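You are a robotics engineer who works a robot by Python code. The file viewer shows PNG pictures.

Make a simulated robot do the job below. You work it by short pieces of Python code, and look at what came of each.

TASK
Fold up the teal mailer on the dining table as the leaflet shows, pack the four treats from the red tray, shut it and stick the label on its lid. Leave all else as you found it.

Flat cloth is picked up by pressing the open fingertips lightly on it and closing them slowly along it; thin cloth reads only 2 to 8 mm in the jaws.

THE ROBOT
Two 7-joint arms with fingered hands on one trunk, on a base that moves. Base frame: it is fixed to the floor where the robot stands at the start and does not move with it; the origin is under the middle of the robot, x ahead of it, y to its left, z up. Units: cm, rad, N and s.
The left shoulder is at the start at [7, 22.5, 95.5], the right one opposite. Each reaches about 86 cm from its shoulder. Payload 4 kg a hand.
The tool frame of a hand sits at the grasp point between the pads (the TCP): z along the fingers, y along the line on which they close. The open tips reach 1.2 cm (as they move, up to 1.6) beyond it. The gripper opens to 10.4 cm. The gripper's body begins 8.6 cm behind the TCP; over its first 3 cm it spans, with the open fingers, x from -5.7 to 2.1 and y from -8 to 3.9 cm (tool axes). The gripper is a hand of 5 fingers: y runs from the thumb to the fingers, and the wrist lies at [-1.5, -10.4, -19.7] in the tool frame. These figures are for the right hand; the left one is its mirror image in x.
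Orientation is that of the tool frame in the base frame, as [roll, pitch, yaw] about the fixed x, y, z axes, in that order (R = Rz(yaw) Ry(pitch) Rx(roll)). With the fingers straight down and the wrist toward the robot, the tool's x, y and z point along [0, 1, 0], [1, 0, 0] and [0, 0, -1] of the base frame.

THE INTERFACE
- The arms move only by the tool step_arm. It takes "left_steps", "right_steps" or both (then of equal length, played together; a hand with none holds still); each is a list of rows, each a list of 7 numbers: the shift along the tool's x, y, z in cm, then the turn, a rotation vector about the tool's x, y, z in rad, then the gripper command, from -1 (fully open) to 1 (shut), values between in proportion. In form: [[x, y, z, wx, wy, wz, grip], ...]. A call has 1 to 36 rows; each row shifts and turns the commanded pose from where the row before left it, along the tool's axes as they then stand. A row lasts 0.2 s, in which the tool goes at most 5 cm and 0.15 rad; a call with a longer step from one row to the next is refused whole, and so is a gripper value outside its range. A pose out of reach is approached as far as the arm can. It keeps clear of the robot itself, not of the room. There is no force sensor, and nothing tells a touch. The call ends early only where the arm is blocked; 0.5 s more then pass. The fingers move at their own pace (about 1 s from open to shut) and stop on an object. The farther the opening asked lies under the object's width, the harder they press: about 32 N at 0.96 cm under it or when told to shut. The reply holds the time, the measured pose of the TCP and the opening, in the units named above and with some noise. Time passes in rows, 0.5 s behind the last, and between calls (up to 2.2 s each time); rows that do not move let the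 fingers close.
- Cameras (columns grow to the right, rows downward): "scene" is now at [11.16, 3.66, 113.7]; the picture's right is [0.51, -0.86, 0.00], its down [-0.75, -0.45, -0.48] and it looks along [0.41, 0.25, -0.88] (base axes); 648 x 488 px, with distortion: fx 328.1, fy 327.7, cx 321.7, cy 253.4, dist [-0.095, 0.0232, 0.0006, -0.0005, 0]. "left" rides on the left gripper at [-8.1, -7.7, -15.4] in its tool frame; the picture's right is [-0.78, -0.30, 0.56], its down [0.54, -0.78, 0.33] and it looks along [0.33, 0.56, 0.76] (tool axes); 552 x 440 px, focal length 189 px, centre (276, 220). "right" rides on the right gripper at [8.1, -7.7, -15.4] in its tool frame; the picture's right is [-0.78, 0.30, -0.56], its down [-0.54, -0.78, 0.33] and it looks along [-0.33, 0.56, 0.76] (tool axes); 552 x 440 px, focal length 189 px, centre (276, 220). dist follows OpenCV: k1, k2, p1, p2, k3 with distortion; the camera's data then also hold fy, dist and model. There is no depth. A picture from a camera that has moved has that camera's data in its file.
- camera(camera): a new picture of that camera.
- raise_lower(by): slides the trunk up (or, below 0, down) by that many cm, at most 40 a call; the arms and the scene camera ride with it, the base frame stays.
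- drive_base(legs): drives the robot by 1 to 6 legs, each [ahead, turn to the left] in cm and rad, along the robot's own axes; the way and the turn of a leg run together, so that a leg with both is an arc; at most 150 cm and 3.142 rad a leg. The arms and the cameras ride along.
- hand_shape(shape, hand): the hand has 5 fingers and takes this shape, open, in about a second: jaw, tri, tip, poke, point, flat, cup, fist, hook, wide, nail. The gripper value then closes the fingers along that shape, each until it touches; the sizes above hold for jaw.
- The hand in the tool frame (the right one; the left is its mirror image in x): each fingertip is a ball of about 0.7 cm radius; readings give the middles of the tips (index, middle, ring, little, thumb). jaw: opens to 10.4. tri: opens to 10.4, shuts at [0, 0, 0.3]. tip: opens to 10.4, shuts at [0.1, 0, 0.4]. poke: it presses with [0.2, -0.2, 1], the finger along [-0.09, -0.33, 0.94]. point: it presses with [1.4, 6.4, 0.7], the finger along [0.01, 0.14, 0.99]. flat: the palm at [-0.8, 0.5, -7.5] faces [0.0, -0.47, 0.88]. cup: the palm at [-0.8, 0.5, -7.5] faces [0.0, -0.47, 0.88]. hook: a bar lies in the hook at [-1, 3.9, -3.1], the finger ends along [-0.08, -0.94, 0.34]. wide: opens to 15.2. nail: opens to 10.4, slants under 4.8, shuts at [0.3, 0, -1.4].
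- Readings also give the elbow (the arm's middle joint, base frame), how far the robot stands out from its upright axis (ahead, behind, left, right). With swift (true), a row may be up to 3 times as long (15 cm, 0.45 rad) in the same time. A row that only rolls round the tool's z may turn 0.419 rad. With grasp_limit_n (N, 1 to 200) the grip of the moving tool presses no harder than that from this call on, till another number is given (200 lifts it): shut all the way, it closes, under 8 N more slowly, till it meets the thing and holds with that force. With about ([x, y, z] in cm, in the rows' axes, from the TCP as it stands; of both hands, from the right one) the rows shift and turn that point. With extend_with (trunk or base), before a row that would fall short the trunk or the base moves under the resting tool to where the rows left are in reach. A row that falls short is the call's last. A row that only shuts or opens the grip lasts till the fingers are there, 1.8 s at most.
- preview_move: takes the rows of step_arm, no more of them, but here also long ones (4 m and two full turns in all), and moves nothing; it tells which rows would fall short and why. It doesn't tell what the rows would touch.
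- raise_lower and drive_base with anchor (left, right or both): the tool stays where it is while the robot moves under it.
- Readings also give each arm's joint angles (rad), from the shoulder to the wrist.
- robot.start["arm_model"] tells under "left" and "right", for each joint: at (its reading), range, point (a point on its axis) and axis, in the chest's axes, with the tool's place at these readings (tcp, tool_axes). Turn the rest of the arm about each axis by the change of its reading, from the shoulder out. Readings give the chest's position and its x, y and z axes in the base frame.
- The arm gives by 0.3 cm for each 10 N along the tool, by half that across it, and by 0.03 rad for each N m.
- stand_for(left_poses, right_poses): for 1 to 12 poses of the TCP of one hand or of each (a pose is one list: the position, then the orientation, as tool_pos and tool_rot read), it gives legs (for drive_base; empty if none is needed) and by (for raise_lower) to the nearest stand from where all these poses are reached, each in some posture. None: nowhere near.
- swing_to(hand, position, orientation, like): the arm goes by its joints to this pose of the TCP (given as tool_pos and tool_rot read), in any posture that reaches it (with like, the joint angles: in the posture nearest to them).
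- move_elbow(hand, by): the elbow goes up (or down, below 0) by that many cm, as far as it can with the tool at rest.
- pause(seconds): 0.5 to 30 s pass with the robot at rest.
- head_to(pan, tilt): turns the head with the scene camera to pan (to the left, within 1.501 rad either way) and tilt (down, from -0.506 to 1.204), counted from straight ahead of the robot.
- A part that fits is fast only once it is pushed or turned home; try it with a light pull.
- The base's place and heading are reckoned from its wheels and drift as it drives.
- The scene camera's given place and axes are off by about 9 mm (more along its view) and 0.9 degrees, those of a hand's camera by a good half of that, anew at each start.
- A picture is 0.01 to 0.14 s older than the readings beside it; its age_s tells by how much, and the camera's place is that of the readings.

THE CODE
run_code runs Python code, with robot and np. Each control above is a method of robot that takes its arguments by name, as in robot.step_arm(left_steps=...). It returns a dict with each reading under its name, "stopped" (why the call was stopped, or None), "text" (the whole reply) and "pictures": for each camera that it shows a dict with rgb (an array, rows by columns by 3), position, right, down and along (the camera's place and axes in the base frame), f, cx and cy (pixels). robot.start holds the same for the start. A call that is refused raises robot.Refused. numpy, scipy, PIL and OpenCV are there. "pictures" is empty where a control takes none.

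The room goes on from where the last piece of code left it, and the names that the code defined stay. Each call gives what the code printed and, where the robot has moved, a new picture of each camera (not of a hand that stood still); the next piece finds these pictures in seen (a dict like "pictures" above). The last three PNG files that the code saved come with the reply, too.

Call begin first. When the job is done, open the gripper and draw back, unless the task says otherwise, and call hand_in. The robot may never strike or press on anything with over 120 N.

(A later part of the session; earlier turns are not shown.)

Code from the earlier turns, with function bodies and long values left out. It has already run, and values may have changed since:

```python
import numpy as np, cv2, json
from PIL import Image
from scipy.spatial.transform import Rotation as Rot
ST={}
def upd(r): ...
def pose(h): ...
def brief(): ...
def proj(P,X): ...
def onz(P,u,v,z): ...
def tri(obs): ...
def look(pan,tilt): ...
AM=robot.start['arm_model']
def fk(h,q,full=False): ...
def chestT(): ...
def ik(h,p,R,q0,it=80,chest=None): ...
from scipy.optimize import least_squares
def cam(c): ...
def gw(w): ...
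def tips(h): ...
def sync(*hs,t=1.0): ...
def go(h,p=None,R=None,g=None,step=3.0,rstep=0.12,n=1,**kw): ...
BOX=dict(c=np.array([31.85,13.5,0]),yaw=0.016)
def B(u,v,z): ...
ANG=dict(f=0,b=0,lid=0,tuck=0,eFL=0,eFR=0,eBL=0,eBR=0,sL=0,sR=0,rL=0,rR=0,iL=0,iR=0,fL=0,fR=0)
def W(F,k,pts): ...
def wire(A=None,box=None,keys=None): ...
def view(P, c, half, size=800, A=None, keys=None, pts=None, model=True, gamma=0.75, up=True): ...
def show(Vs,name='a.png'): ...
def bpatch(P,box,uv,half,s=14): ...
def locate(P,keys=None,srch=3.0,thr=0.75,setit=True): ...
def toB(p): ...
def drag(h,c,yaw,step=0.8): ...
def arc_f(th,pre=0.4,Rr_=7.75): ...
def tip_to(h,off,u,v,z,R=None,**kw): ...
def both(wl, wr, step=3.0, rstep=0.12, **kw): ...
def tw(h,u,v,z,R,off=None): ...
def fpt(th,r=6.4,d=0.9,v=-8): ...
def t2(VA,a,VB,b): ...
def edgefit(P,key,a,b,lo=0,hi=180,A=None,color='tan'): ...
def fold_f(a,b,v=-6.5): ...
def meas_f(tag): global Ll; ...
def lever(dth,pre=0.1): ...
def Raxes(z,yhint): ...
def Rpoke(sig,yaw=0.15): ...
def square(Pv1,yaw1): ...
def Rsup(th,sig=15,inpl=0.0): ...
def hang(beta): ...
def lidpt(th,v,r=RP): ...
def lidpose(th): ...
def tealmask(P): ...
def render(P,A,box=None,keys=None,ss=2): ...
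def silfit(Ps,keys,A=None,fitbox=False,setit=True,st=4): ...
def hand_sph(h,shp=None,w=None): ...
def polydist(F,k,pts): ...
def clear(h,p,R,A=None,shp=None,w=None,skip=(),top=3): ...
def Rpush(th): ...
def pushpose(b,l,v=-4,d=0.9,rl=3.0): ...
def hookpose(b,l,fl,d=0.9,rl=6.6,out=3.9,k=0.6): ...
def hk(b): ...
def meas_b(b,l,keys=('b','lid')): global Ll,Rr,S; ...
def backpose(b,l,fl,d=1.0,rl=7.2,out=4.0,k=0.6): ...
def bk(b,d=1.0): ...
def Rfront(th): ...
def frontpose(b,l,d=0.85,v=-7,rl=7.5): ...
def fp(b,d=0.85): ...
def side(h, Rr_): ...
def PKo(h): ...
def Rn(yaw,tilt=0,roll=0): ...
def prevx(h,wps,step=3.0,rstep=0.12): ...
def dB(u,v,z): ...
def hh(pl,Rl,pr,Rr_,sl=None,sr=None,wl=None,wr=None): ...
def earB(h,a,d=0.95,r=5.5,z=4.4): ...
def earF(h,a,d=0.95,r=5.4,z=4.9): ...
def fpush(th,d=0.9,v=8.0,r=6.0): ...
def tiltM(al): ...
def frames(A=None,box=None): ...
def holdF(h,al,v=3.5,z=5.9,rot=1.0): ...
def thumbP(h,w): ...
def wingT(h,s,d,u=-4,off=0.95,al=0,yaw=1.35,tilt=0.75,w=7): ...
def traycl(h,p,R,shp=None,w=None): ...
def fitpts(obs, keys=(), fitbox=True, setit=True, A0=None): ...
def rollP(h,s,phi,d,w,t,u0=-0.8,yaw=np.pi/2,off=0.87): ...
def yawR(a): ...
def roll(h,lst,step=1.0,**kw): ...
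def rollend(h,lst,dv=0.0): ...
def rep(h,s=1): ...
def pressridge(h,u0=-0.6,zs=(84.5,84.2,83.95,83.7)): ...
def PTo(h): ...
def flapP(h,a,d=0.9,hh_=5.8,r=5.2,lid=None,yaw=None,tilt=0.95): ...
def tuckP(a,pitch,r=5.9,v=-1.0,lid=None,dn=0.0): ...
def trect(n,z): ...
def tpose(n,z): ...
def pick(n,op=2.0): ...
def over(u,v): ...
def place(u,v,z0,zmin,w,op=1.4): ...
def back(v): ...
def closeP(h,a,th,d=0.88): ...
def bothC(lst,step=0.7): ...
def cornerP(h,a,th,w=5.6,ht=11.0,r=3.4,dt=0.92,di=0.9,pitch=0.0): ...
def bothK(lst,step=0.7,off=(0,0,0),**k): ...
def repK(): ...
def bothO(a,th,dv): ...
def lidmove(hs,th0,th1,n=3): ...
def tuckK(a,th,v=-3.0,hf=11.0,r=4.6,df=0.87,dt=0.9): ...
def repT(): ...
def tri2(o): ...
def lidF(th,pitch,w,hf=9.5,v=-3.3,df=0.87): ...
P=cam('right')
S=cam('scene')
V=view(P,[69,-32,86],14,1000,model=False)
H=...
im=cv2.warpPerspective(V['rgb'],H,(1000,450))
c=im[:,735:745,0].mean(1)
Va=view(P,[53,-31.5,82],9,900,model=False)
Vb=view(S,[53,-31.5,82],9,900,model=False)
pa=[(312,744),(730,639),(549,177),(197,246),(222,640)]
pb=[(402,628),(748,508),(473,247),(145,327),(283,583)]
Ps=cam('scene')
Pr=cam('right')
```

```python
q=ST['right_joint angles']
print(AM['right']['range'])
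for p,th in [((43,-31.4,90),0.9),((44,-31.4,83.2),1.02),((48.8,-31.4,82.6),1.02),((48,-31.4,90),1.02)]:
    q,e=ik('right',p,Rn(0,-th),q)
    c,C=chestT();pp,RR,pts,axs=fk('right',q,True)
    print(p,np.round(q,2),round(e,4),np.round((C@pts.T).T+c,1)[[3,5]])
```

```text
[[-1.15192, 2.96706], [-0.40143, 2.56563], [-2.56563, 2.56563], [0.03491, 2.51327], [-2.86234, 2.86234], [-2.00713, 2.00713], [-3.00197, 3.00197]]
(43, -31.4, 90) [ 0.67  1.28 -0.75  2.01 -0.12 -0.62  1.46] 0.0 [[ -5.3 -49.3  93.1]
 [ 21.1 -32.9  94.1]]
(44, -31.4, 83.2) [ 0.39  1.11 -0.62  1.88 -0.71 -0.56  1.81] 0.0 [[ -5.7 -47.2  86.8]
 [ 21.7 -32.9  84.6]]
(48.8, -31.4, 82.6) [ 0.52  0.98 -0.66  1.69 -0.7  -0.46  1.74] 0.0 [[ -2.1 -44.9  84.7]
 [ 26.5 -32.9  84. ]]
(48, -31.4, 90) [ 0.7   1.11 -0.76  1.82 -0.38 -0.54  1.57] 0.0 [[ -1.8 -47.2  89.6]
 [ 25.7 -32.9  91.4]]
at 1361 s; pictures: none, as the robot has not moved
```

```python
RL=Rn(0,-1.02)
go('right',(43,-32,92),Rn(0,-0.85),gw(3.6),step=2.5,rstep=0.08)
brief()
go('right',(43.5,-31.2,85.5),RL,step=2,rstep=0.06)
brief()
Pr=cam('right');Ps=cam('scene')
Vc=view(Pr,(50,-31.4,82.5),10,900,model=False,pts=tips('right'));Vd=view(Ps,(50,-31.4,82.5),12,900,model=False,pts=tips('right'))
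show([Vc,Vd])
```

```text
left [16.25 34.07 91.87] [2.742, 0.001, 0.76] w 8.89 jaw q [0.885, 2.11, -0.902, 2.363, 2.695, -0.546, -1.019] elb [-24.06, 56.01, 111.64]
right [ 43.04 -32.03  91.98] [2.294, 0.002, 1.565] w 3.48 jaw q [0.78, 1.309, -0.78, 2.009, 0.101, -0.639, 1.304] elb [-4.95, -50.09, 94.77]
t 1362.2 stopped None chest [-19.93, 4.46, 100.64] base [-19.96, 4.21, -0.001]
left [16.24 34.08 91.88] [2.742, 0.001, 0.76] w 8.89 jaw q [0.885, 2.114, -0.897, 2.361, 2.697, -0.55, -1.016] elb [-23.99, 56.12, 111.19]
right [ 43.49 -31.28  85.46] [2.118, 0.003, 1.573] w 3.42 jaw q [0.442, 1.173, -0.653, 1.932, -0.625, -0.585, 1.777] elb [-5.73, -48.15, 88.94]
t 1363.4 stopped None chest [-19.94, 4.44, 100.51] base [-19.96, 4.21, -0.001]
at 1363 s; pictures: scene, right, a.png
```

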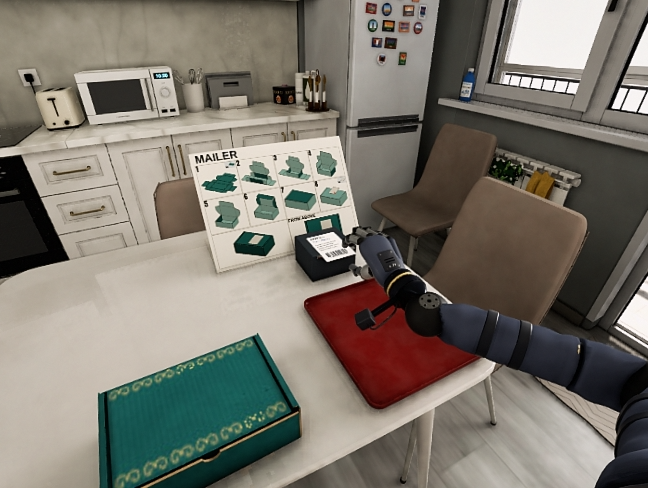

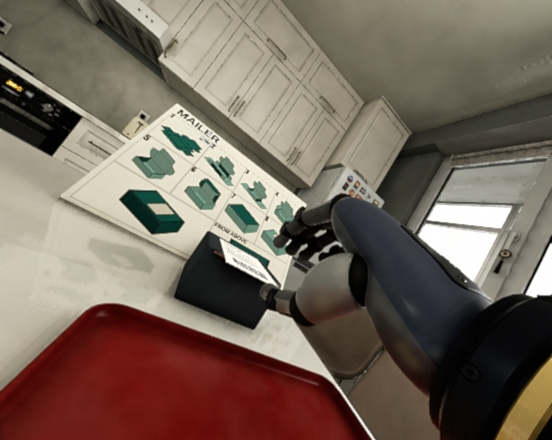

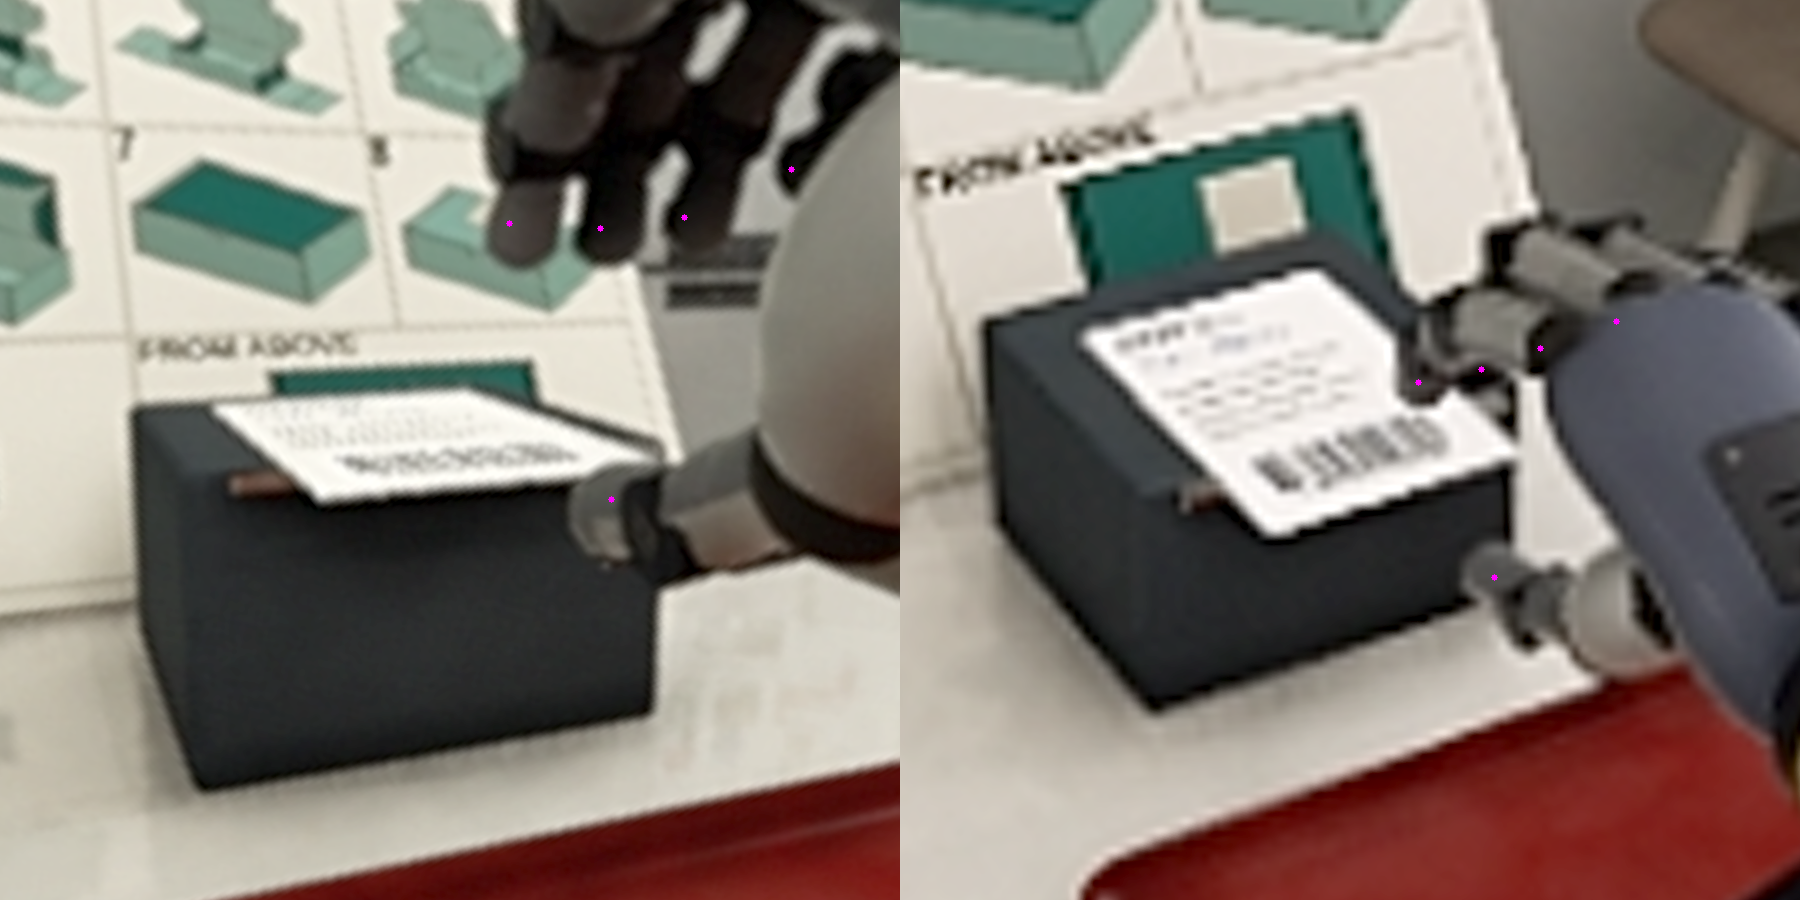

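```python
pc={0:(320,503),2:(470,389),3:(210,406),4:(230,490)}
pd={0:(1268-900,541),1:(1522-900,452),2:(1323-900,268),3:(1080-900,330),4:(1180-900,503)}
LABC=[]
for i in range(5):
    o=[(Va,*pa[i])]
    if i in pc: o.append((Vc,*pc[i]))
    if len(o)>1: print(i,'hand only',tri(o))
    o.append((Vd,*pd[i]));X=tri(o);print('   all',X);LABC.append(X[0])
for z in (82.2,82.4,82.6): 
    c=[onz(Va,*pa[i],z) for i in range(4)]
    print(z,np.round(c,2).tolist(),[round(np.linalg.norm(c[i]-c[(i+1)%4]),2) for i in range(4)])
print(tri([(Va,222,752),(Vc,200,790)]),tri([(Va,178,605),(Vc,185,478)]))
print(tips('right'))
```

```text
0 hand only (array([ 47.5 , -27.67,  82.19]), array([0.11, 0.11]))
   all (array([ 47.52, -27.67,  82.22]), array([0.11, 0.13, 0.06]))
   all (array([ 47.4 , -35.22,  82.72]), array([0.04, 0.04]))
2 hand only (array([ 59.05, -35.41,  82.49]), array([0.08, 0.08]))
   all (array([ 59.05, -35.43,  82.51]), array([0.09, 0.07, 0.05]))
3 hand only (array([ 59.15, -27.53,  82.38]), array([0.05, 0.05]))
   all (array([ 59.12, -27.57,  82.47]), array([0.09, 0.09, 0.14]))
4 hand only (array([ 50.  , -26.43,  82.  ]), array([0.07, 0.07]))
   all (array([ 50.06, -26.44,  82.12]), array([0.11, 0.15, 0.21]))
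82.2 [[47.53, -27.56, 82.2], [47.6, -35.42, 82.2], [59.33, -35.43, 82.2], [59.33, -27.48, 82.2]] [np.float64(7.86), np.float64(11.73), np.float64(7.96), np.float64(11.8)]
82.4 [[47.45, -27.56, 82.4], [47.51, -35.36, 82.4], [59.15, -35.37, 82.4], [59.15, -27.47, 82.4]] [np.float64(7.8), np.float64(11.64), np.float64(7.9), np.float64(11.71)]
82.6 [[47.37, -27.56, 82.6], [47.43, -35.29, 82.6], [58.98, -35.31, 82.6], [58.98, -27.47, 82.6]] [np.float64(7.74), np.float64(11.55), np.float64(7.83), np.float64(11.61)]
(array([ 50.75, -25.66,  75.03]), array([0.05, 0.05])) (array([ 50.87, -25.7 ,  82.13]), array([0.01, 0.01]))
[[ 45.12 -30.64  87.43]
 [ 45.05 -32.38  87.34]
 [ 44.92 -34.01  87.54]
 [ 43.96 -35.55  88.36]
 [ 42.38 -31.26  83.09]]
at 1363 s; pictures: none, as the robot has not moved
```

```python
go('right',(44.5,-31.3,82.5),RL,step=1.5)
go('right',(48.6,-31.3,82.5),RL,step=1.0)
brief();print(tips('right'))
Pr=cam('right');Ps=cam('scene')
Ve=view(Pr,(50,-31.4,82.5),7,900,model=False,pts=tips('right'));Vf=view(Ps,(50,-31.4,82.5),10,900,model=False,pts=tips('right'))
show([Ve,Vf])
```

```text
left [16.25 34.08 91.87] [2.742, 0.001, 0.76] w 8.89 jaw q [0.885, 2.114, -0.897, 2.361, 2.697, -0.55, -1.016] elb [-23.99, 56.12, 111.19]
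right [ 48.63 -31.42  82.34] [2.123, 0.003, 1.57] w 3.42 jaw q [0.522, 0.99, -0.667, 1.702, -0.703, -0.464, 1.749] elb [-1.81, -44.98, 84.6]
t 1365.9 stopped None chest [-19.93, 4.44, 100.51] base [-19.96, 4.21, -0.001]
[[ 50.27 -30.79  84.3 ]
 [ 50.19 -32.53  84.21]
 [ 50.06 -34.15  84.41]
 [ 49.1  -35.69  85.24]
 [ 47.51 -31.4   79.97]]
at 1366 s; pictures: scene, right, a.png
```

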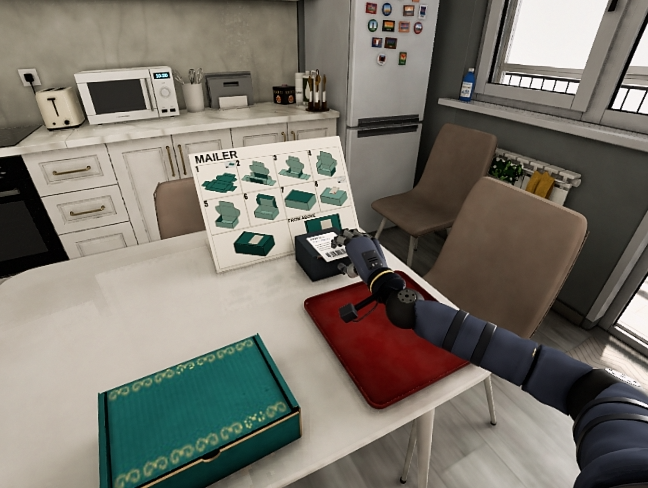

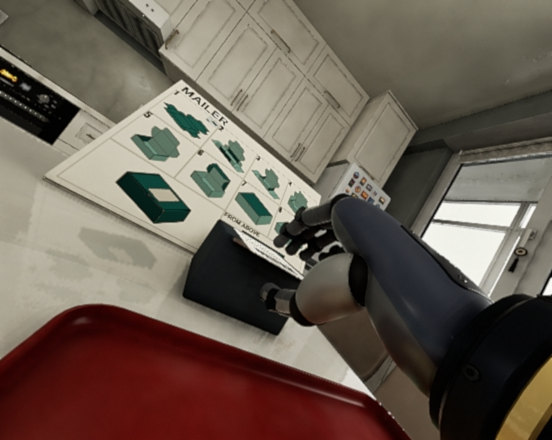

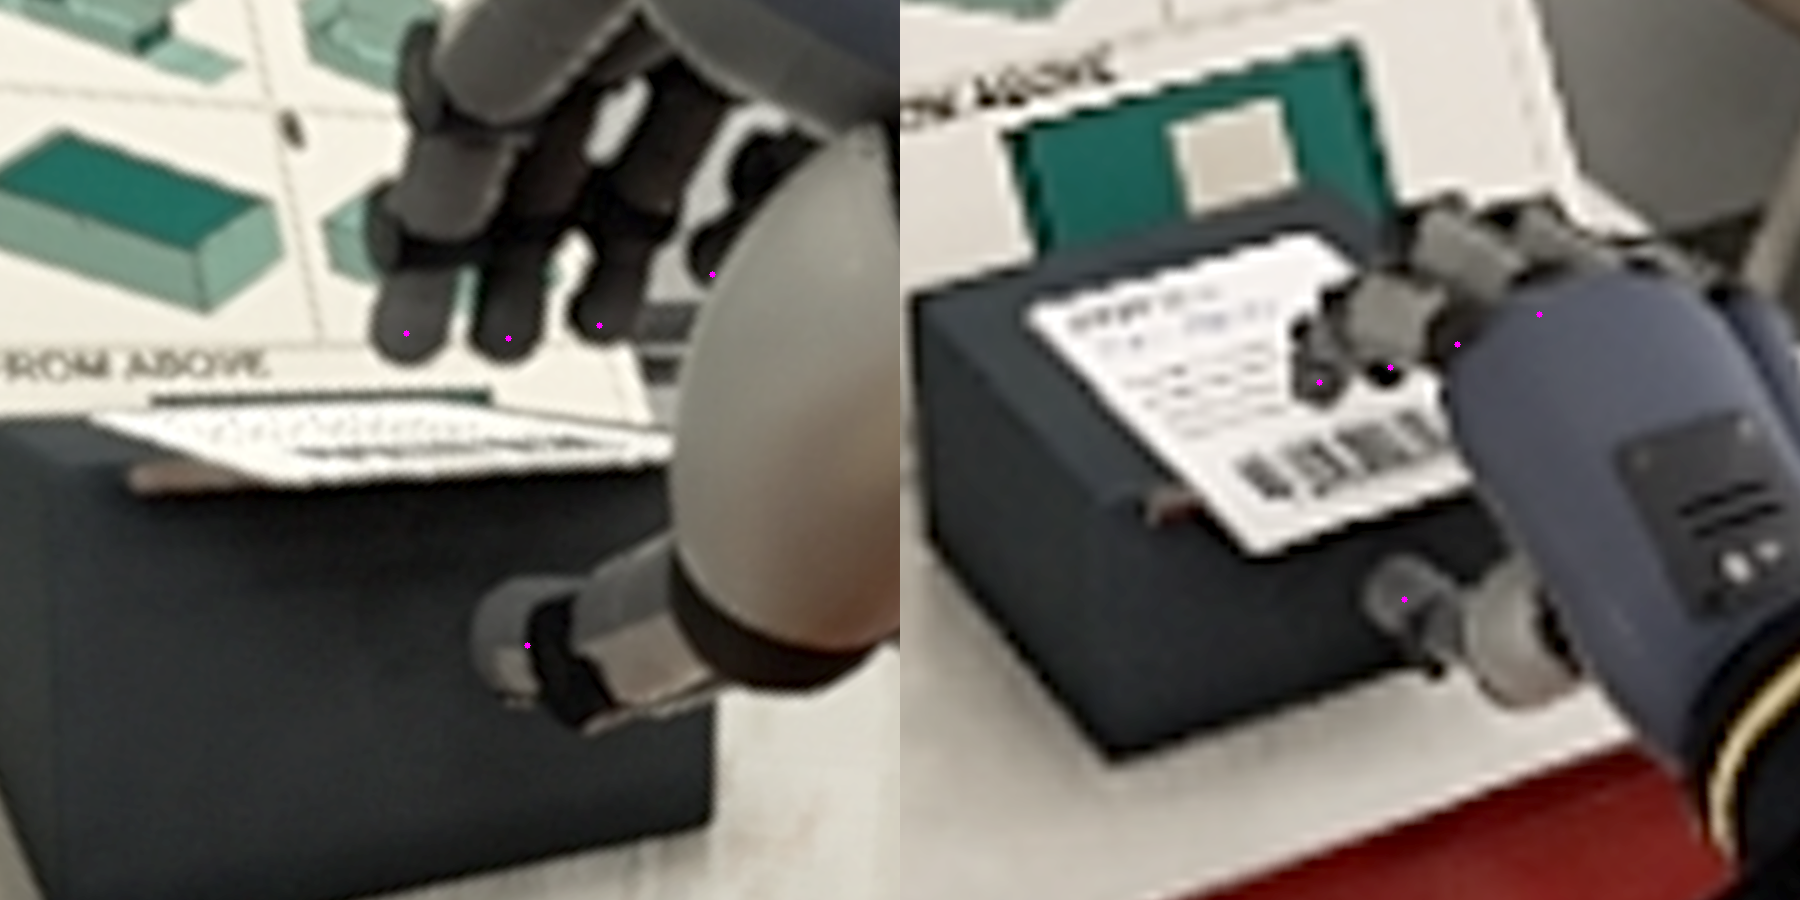

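```python
go('right',(48.8,-31.2,82.62),RL,gw(1.2),step=1.0,n=4)
brief();print(tips('right'))
def rv(name='a.png',c=None,h1=7,h2=10):
    global Pr,Ps,Ve,Vf
    Pr=cam('right');Ps=cam('scene');c=pose('right')[0]+np.array([1.5,0,0]) if c is None else c
    Ve=view(Pr,c,h1,900,model=False,pts=tips('right'));Vf=view(Ps,c,h2,900,model=False,pts=tips('right'))
    show([Ve,Vf],name)
rv()
```

```text
left [16.24 34.07 91.87] [2.742, 0.001, 0.76] w 8.89 jaw q [0.885, 2.112, -0.897, 2.361, 2.697, -0.55, -1.016] elb [-23.99, 56.12, 111.19]
right [ 48.91 -31.24  82.55] [2.12, 0.003, 1.57] w 0.89 jaw q [0.531, 0.984, -0.672, 1.696, -0.696, -0.463, 1.74] elb [-1.65, -45.12, 84.9]
t 1368.0 stopped None chest [-19.94, 4.44, 100.51] base [-19.96, 4.21, -0.001]
[[ 49.7  -30.57  83.26]
 [ 49.74 -32.35  83.29]
 [ 49.3  -33.96  83.18]
 [ 48.38 -35.39  83.98]
 [ 48.63 -31.16  81.68]]
at 1368 s; pictures: scene, right, a.png
```

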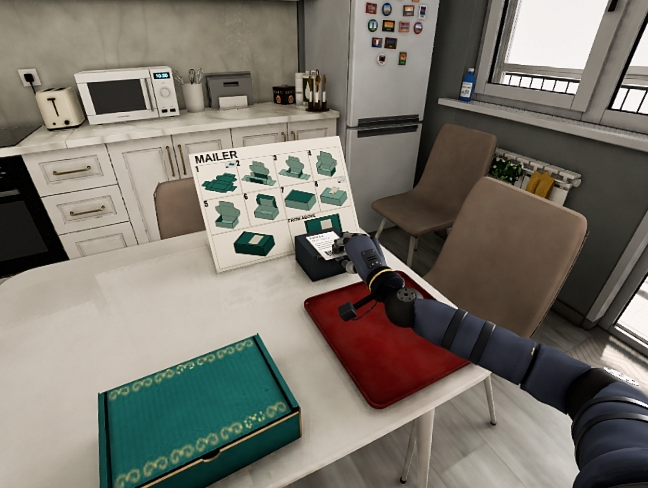

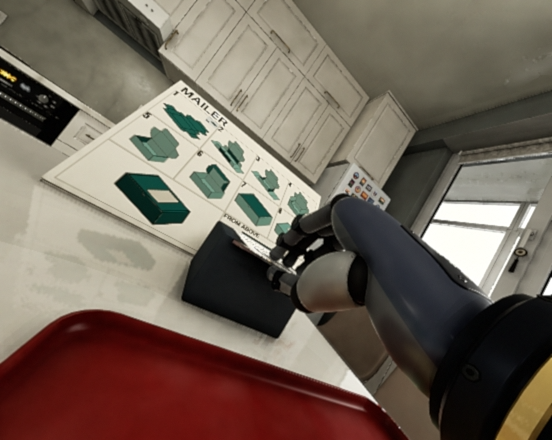

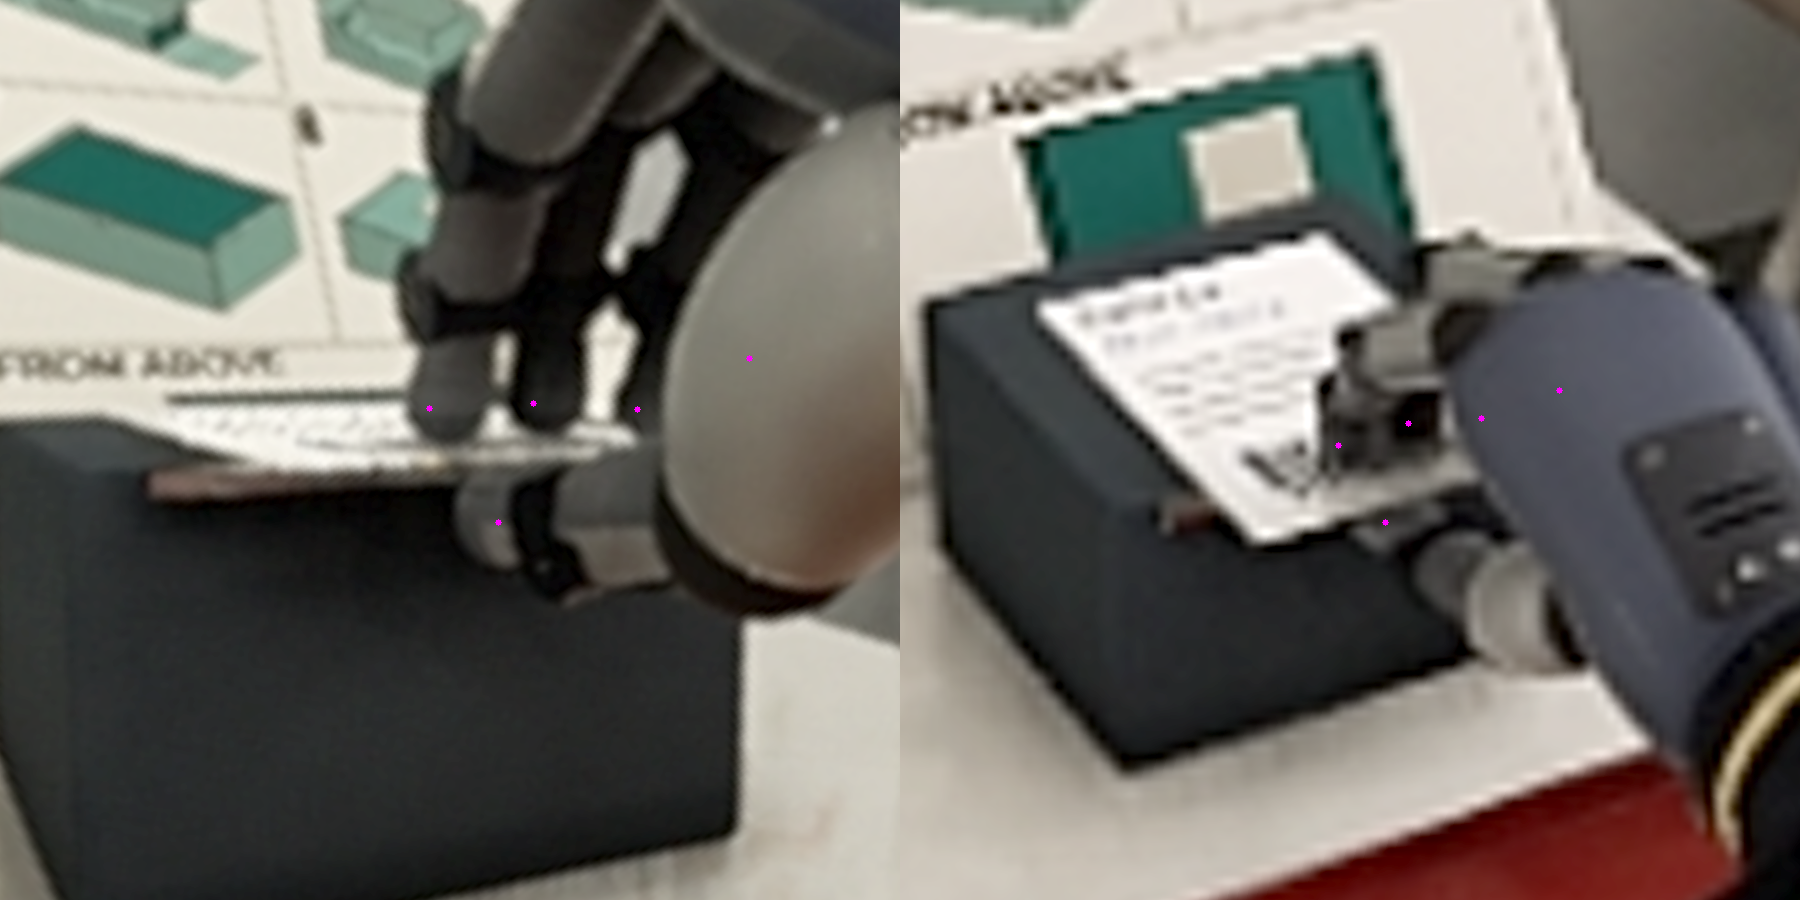

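```python
go('right',None,None,1.0,n=1,grasp_limit_n=14)
go('right',None,None,1.0,n=3)
brief();print(tips('right'))
rv()
```

```text
left [16.2  34.09 91.88] [2.742, 0.001, 0.76] w 8.89 jaw q [0.885, 2.112, -0.897, 2.361, 2.697, -0.55, -1.016] elb [-23.99, 56.12, 111.19]
right [ 48.86 -31.26  82.7 ] [2.112, 0.006, 1.572] w 0.0 jaw q [0.525, 0.979, -0.663, 1.695, -0.714, -0.461, 1.747] elb [-1.9, -44.92, 84.65]
t 1370.6 stopped None chest [-19.98, 4.46, 100.51] base [-19.96, 4.21, -0.001]
[[ 49.56 -30.68  83.08]
 [ 49.59 -32.36  83.18]
 [ 49.04 -34.    83.09]
 [ 48.   -35.58  83.69]
 [ 48.68 -31.28  81.92]]
at 1371 s; pictures: scene, right, a.png
```

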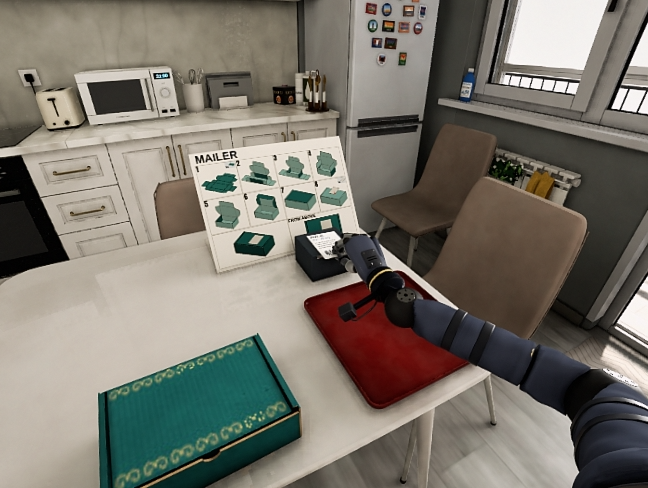

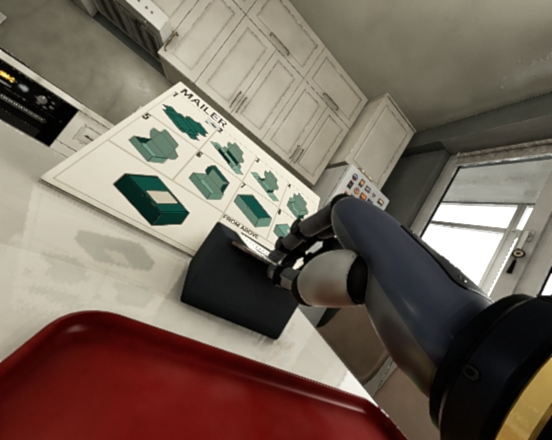

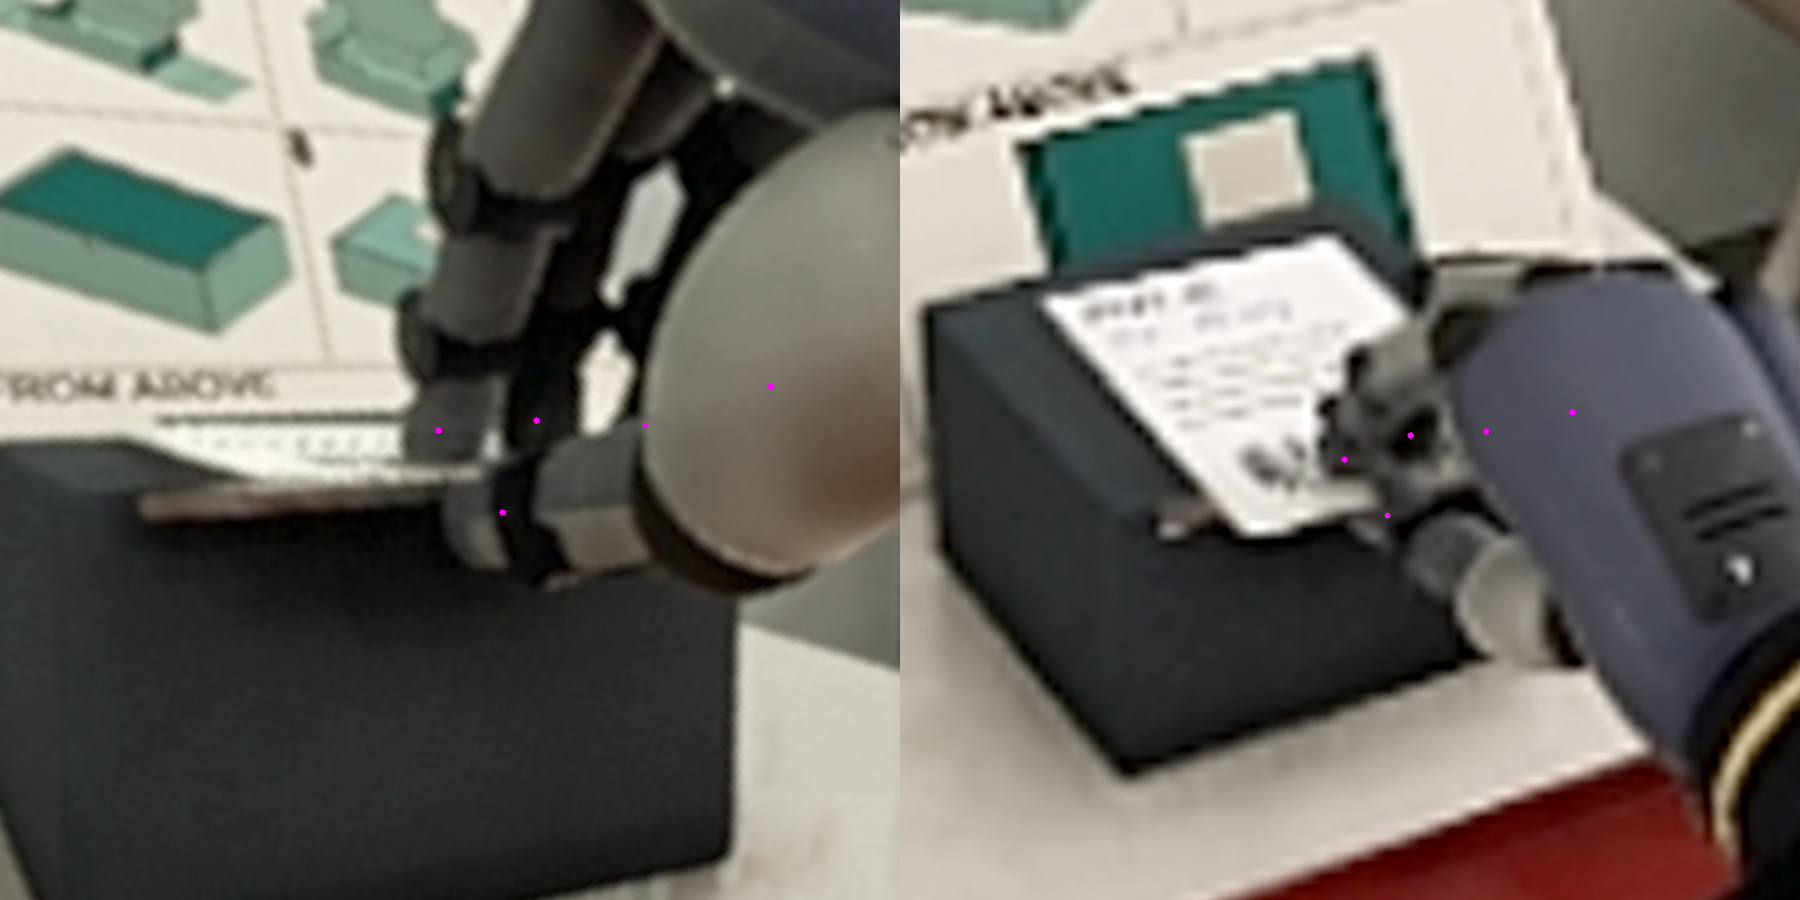

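```python
go('right',(49.05,-31.2,84.7),RL,step=0.35)
brief();print(tips('right'))
rv()
```

```text
left [16.24 34.08 91.87] [2.742, 0.001, 0.76] w 8.89 jaw q [0.885, 2.112, -0.901, 2.363, 2.697, -0.548, -1.018] elb [-23.74, 55.98, 111.48]
right [ 49.12 -31.31  84.68] [2.119, 0.004, 1.571] w 0.0 jaw q [0.604, 1.021, -0.726, 1.716, -0.618, -0.482, 1.71] elb [-1.52, -45.55, 86.33]
t 1372.2 stopped None chest [-19.92, 4.35, 100.54] base [-19.95, 4.21, -0.001]
[[ 49.82 -30.88  85.05]
 [ 49.78 -32.38  84.95]
 [ 49.27 -34.13  84.89]
 [ 48.26 -35.63  85.67]
 [ 49.12 -31.18  84.09]]
at 1372 s; pictures: scene, right, a.png
```

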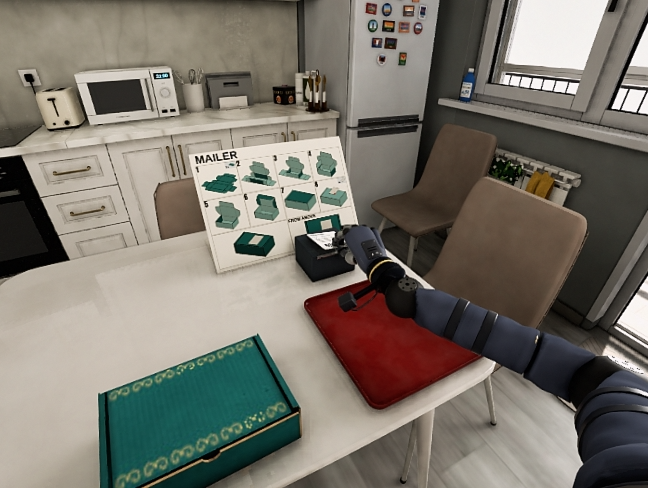

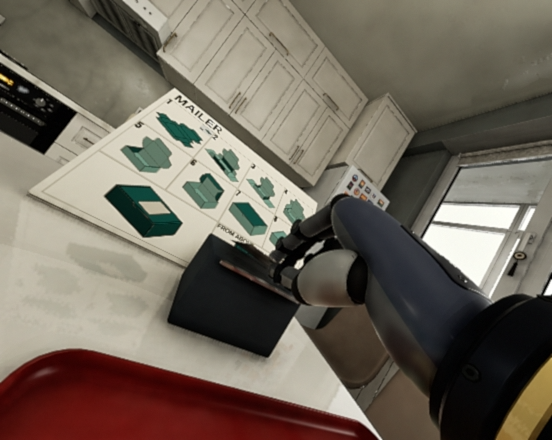

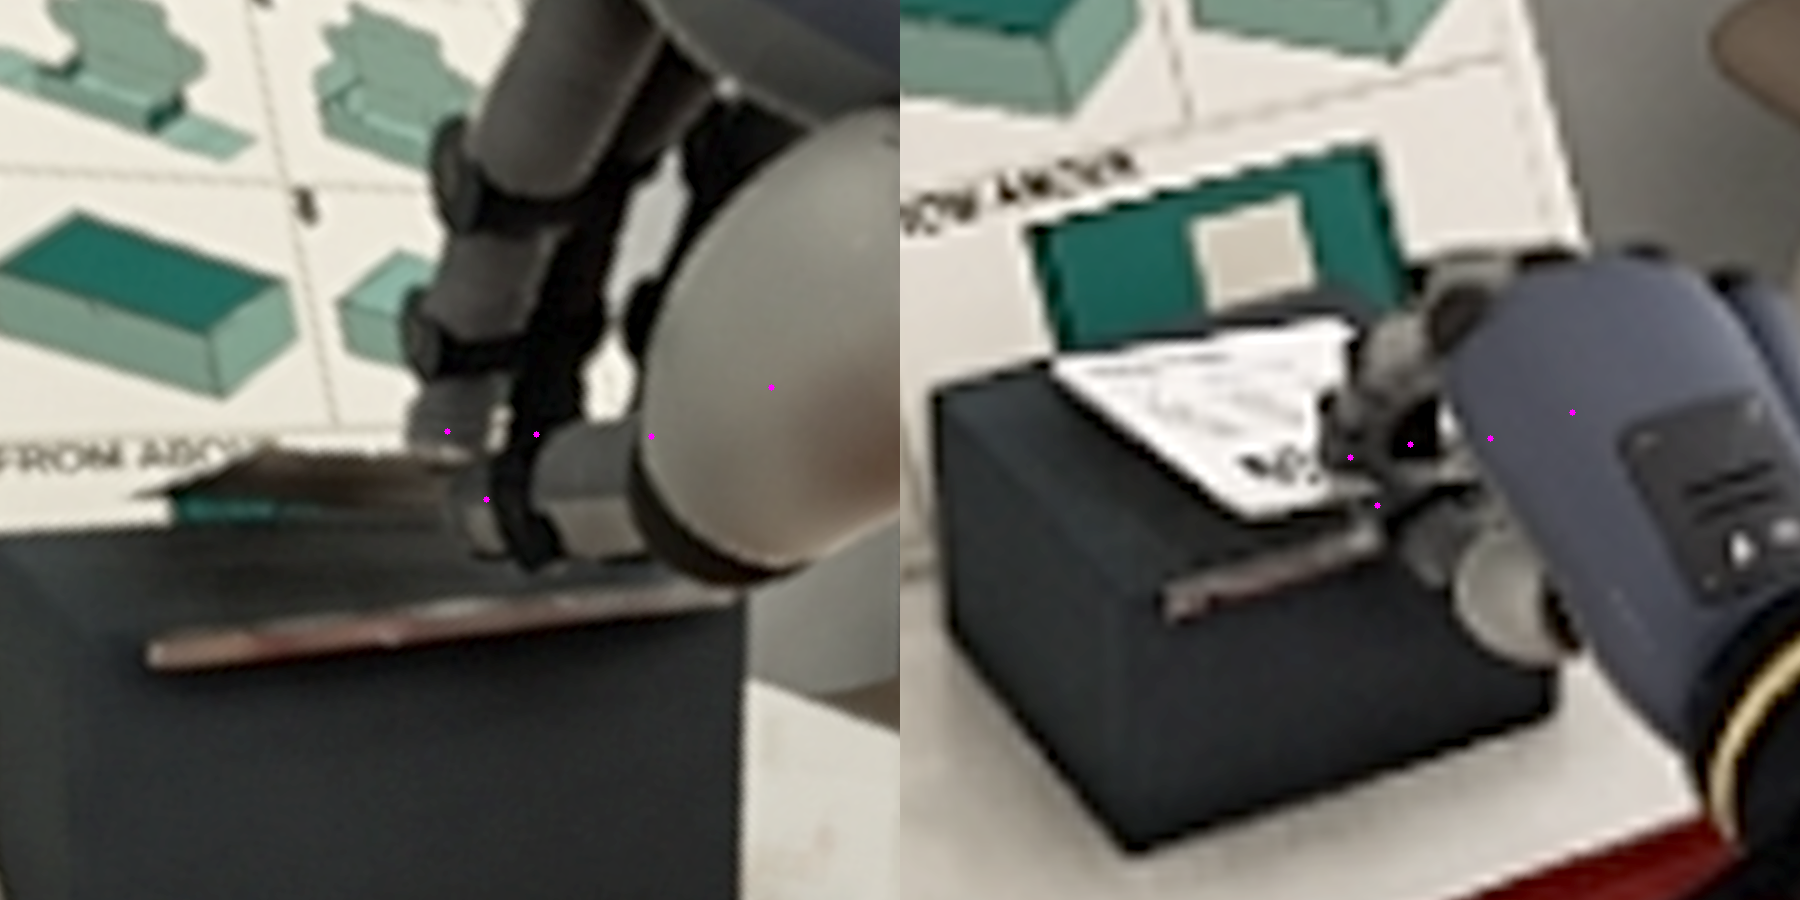

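```python
go('right',(49.2,-31.2,87.5),RL,step=0.5)
go('right',(48.0,-31.2,92),RL,step=1.0)
brief();print(tips('right'))
rv(c=pose('right')[0]+np.array([4,0,-2]),h1=9,h2=11)
```

```text
left [16.24 34.07 91.87] [2.742, 0.001, 0.76] w 8.89 jaw q [0.885, 2.112, -0.901, 2.363, 2.697, -0.548, -1.018] elb [-23.74, 55.98, 111.48]
right [ 48.07 -31.31  91.87] [2.12, 0.001, 1.573] w 0.0 jaw q [0.775, 1.136, -0.794, 1.836, -0.298, -0.55, 1.52] elb [-1.69, -47.51, 90.54]
t 1375.2 stopped None chest [-19.91, 4.34, 100.54] base [-19.96, 4.21, -0.001]
[[ 48.75 -30.66  92.23]
 [ 48.67 -32.42  92.1 ]
 [ 48.08 -34.02  92.11]
 [ 47.22 -35.63  92.85]
 [ 48.04 -31.22  91.44]]
at 1375 s; pictures: scene, right, a.png
```

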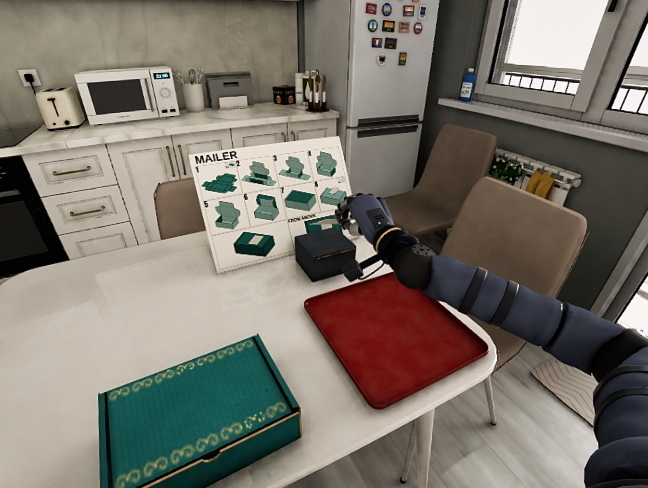

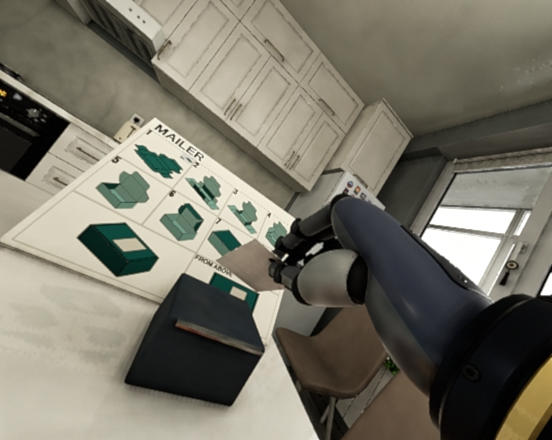

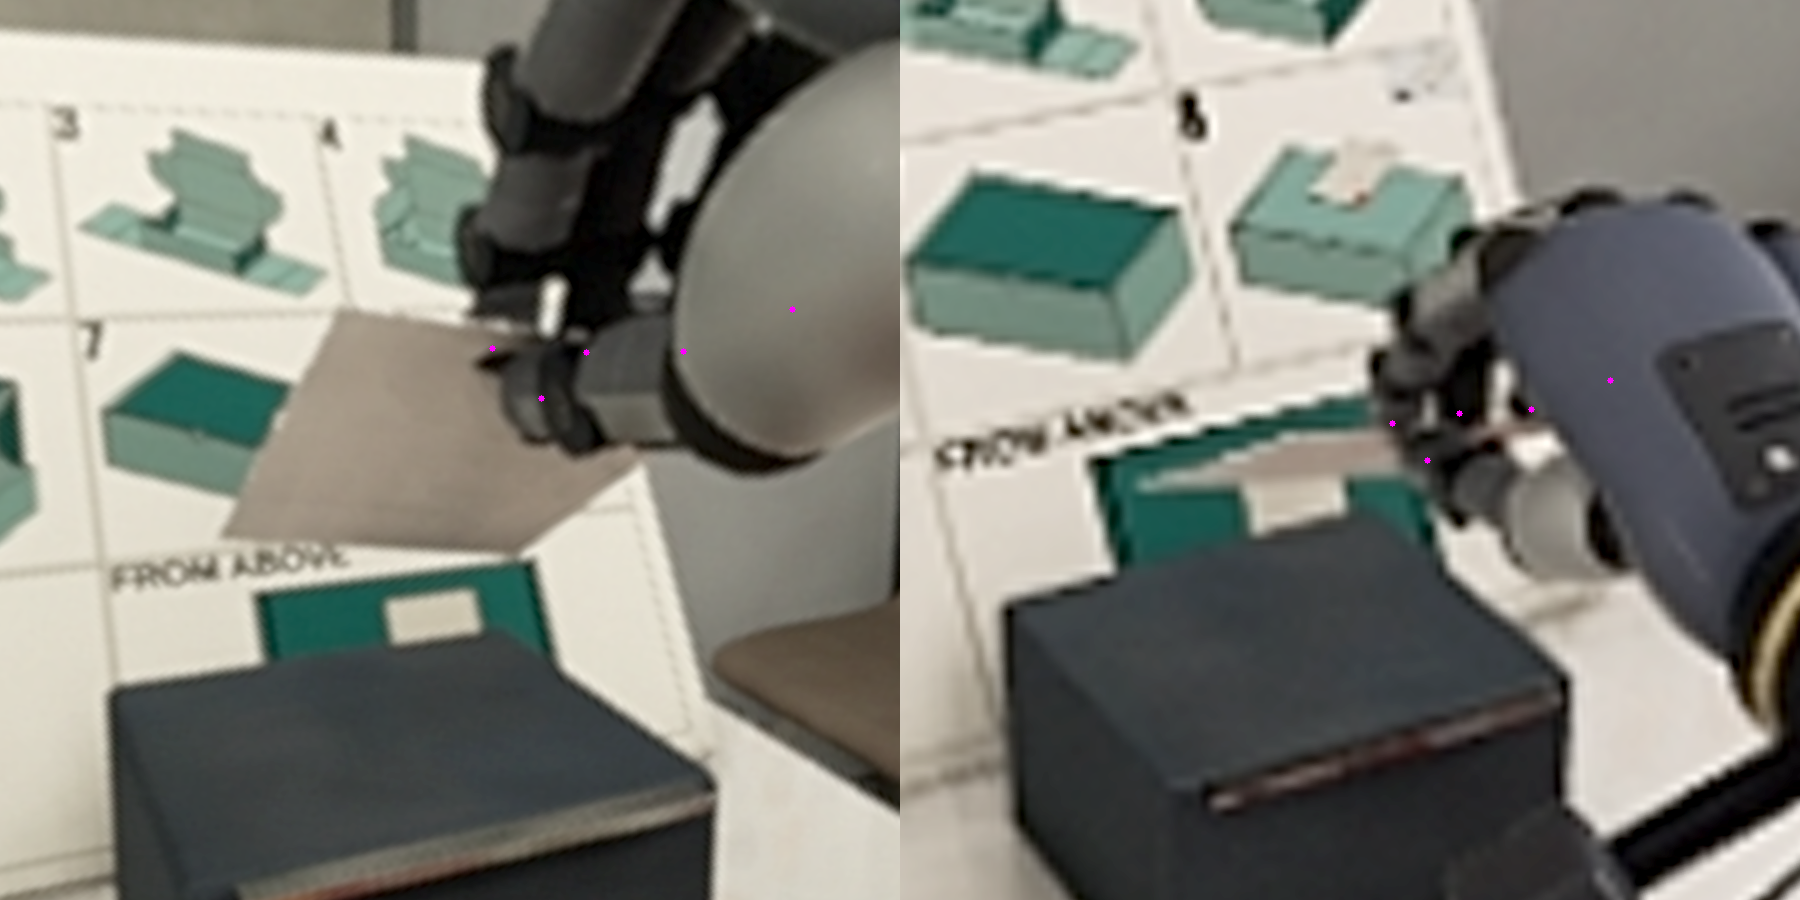

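```python
LL,LW=11.7,7.87
LC=np.array([[0,LW/2,0],[0,-LW/2,0],[LL,-LW/2,0],[LL,LW/2,0]])  # near-left, near-right, far-right, far-left
def fitlab(obs,x0=None,edges=()):
    p,R=pose('right')
    def f(x):
        Rl=Rot.from_rotvec(x[3:]).as_matrix();C=x[:3]+LC@Rl.T;out=[]
        for V,i,uv in obs:
            L=np.linalg.norm(C[i]-V['position']);out+=list((proj(V,C[i])[0]-np.array(uv))*L/V['f'])
        for V,i,j,uv in edges:
            a,b=proj(V,C[[i,j]]);d=(b-a)/np.linalg.norm(b-a);e=np.array(uv)-a
            out.append((d[0]*e[1]-d[1]*e[0])*np.linalg.norm(C[i]-V['position'])/V['f'])
        t=tips('right');mid=(t[4]+0.65*t[0]+0.35*t[1])/2
        out.append(0.7*(mid-x[:3])@Rl[:,2])
        return np.array(out)
    if x0 is None: x0=np.r_[p+np.array([-1,0,0.5]),0,0.5,0]
    s=least_squares(f,x0);x=s.x;Rl=Rot.from_rotvec(x[3:]).as_matrix()
    print('res',np.round(s.fun,2));print('corners',np.round(x[:3]+LC@Rl.T,2).tolist());print('rpy',np.round(Rot.from_matrix(Rl).as_euler('xyz'),3))
    t=tips('right');print('tips in label',np.round((t-x[:3])@Rl,2).tolist())
    return R.T@(x[:3]-p),R.T@Rl
LP,LR=fitlab([(Ve,0,(336,311)),(Ve,3,(222,537)),(Ve,2,(520,555)),(Vf,3,(237,488)),(Vf,0,(378,437))],edges=[(Ve,2,1,(640,462)),(Ve,0,1,(520,332))])
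print(LP,LR)
print(ST['robot x, y, heading'],ST['chest position'])
c,C=chestT()
for dx in (0,-8,-14):
  q=ST['right_joint angles']
  for p,th in [((20,1.5,95),1.02),((20,1.5,88),1.02),((20,1.5,85),1.02),((20,1.5,85),1.2)]:
    q,e=ik('right',p,Rn(0.085,-th),q,chest=(c+np.array([dx,0,0]),C))
    pp,RR,pts,axs=fk('right',q,True)
    print(dx,p,np.round(q,2),round(e,4),np.round((C@pts.T).T+c+[dx,0,0],1)[[3,5]].tolist())
```

```text
res [-0.15  0.02 -0.01  0.06  0.17 -0.06 -0.25 -0.02  0.17 -0.01 -0.08 -0.01 -0.12]
corners [[48.0, -27.53, 92.96], [47.12, -35.29, 91.99], [57.13, -35.67, 85.95], [58.0, -27.91, 86.91]]
rpy [ 0.14  0.54 -0.04]
tips in label [[1.12, 0.84, 0.27], [1.18, -0.92, 0.41], [0.72, -2.56, 0.37], [-0.34, -4.15, 0.83], [0.94, 0.11, -0.66]]
[-0.1   0.25 -0.75] [[-0.03  0.99 -0.16]
 [ 0.01  0.16  0.99]
 [ 1.    0.03 -0.01]]
[-19.96, 4.21, -0.001] [-19.91, 4.34, 100.54]
0 (20, 1.5, 95) [ 0.71  0.09 -1.32  2.48 -0.99 -1.87  0.75] 0.1664 [[8.9, -19.3, 75.8], [-1.2, 2.6, 95.3]]
0 (20, 1.5, 88) [ 0.74  0.34 -1.58  2.48 -1.01 -1.85  1.1 ] 0.0727 [[8.5, -27.4, 77.2], [-1.7, -0.2, 88.2]]
0 (20, 1.5, 85) [ 0.75  0.42 -1.65  2.48 -1.01 -1.82  1.21] 0.0126 [[7.9, -29.8, 77.7], [-2.0, -1.6, 86.2]]
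0 (20, 1.5, 85) [ 0.75  0.46 -1.75  2.41 -1.22 -1.77  1.31] 0.0 [[7.3, -31.2, 78.0], [-2.0, -1.9, 82.4]]
-8 (20, 1.5, 95) [ 0.9   0.37 -1.2   2.46 -0.55 -1.7   1.03] 0.0001 [[4.1, -28.5, 81.6], [-2.1, -1.9, 96.4]]
-8 (20, 1.5, 88) [ 0.77  0.45 -1.33  2.39 -0.74 -1.59  1.18] 0.0 [[0.4, -31.0, 78.9], [-2.1, -1.9, 89.4]]
-8 (20, 1.5, 85) [ 0.72  0.48 -1.38  2.34 -0.82 -1.54  1.26] 0.0 [[-0.9, -31.8, 78.0], [-2.1, -1.9, 86.4]]
-8 (20, 1.5, 85) [ 0.69  0.51 -1.45  2.26 -1.08 -1.48  1.39] 0.0 [[-2.0, -32.6, 77.6], [-2.0, -1.9, 82.4]]
-14 (20, 1.5, 95) [ 0.94  0.41 -1.13  2.29 -0.45 -1.53  1.1 ] 0.0 [[-1.6, -29.9, 83.0], [-2.1, -1.9, 96.4]]
-14 (20, 1.5, 88) [ 0.81  0.46 -1.23  2.23 -0.64 -1.43  1.24] 0.0 [[-4.7, -31.4, 80.0], [-2.1, -1.9, 89.4]]
-14 (20, 1.5, 85) [ 0.76  0.48 -1.27  2.19 -0.71 -1.39  1.3 ] 0.0 [[-5.9, -31.8, 79.0], [-2.1, -1.9, 86.4]]
-14 (20, 1.5, 85) [ 0.71  0.49 -1.33  2.11 -0.99 -1.33  1.45] 0.0 [[-7.1, -32.2, 78.1], [-2.0, -1.9, 82.4]]
at 1375 s; pictures: none, as the robot has not moved
```

```python
go('right',(47.0,-30,96),RL,step=1.2)
r=upd(robot.drive_base(legs=[[-10,0]]));sync('left','right');brief()
Ps=look(-0.05,0.62);Pl=cam('left')
Vs=view(Ps,B(0,0,82),16,900);Vl=view(Pl,B(0,0,82),16,900)
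show([Vs,Vl]);print(ANG,BOX)
```

```text
left [ 6.15 34.06 91.89] [2.744, 0.0, 0.762] w 8.89 jaw q [0.885, 2.112, -0.902, 2.363, 2.695, -0.546, -1.019] elb [-34.15, 55.93, 111.43]
right [ 37.13 -29.84  96.05] [2.12, 0.003, 1.572] w 0.0 jaw q [0.904, 1.173, -0.857, 1.908, -0.143, -0.621, 1.428] elb [-10.95, -47.68, 92.72]
t 1378.8 stopped None chest [-29.96, 4.47, 100.59] base [-30.3, 4.36, 0.001]
{'f': 88.5, 'b': 90, 'lid': 89, 'tuck': 90, 'eFL': 90, 'eFR': 90, 'eBL': 90, 'eBR': 90, 'sL': 90, 'sR': 90, 'rL': 90, 'rR': 90, 'iL': 90, 'iR': 90, 'fL': 89, 'fR': 89} {'c': array([23.85,  3.99,  0.  ]), 'yaw': 0.089, 'tilt': 0}
at 1380 s; pictures: scene, right, left, a.png
```

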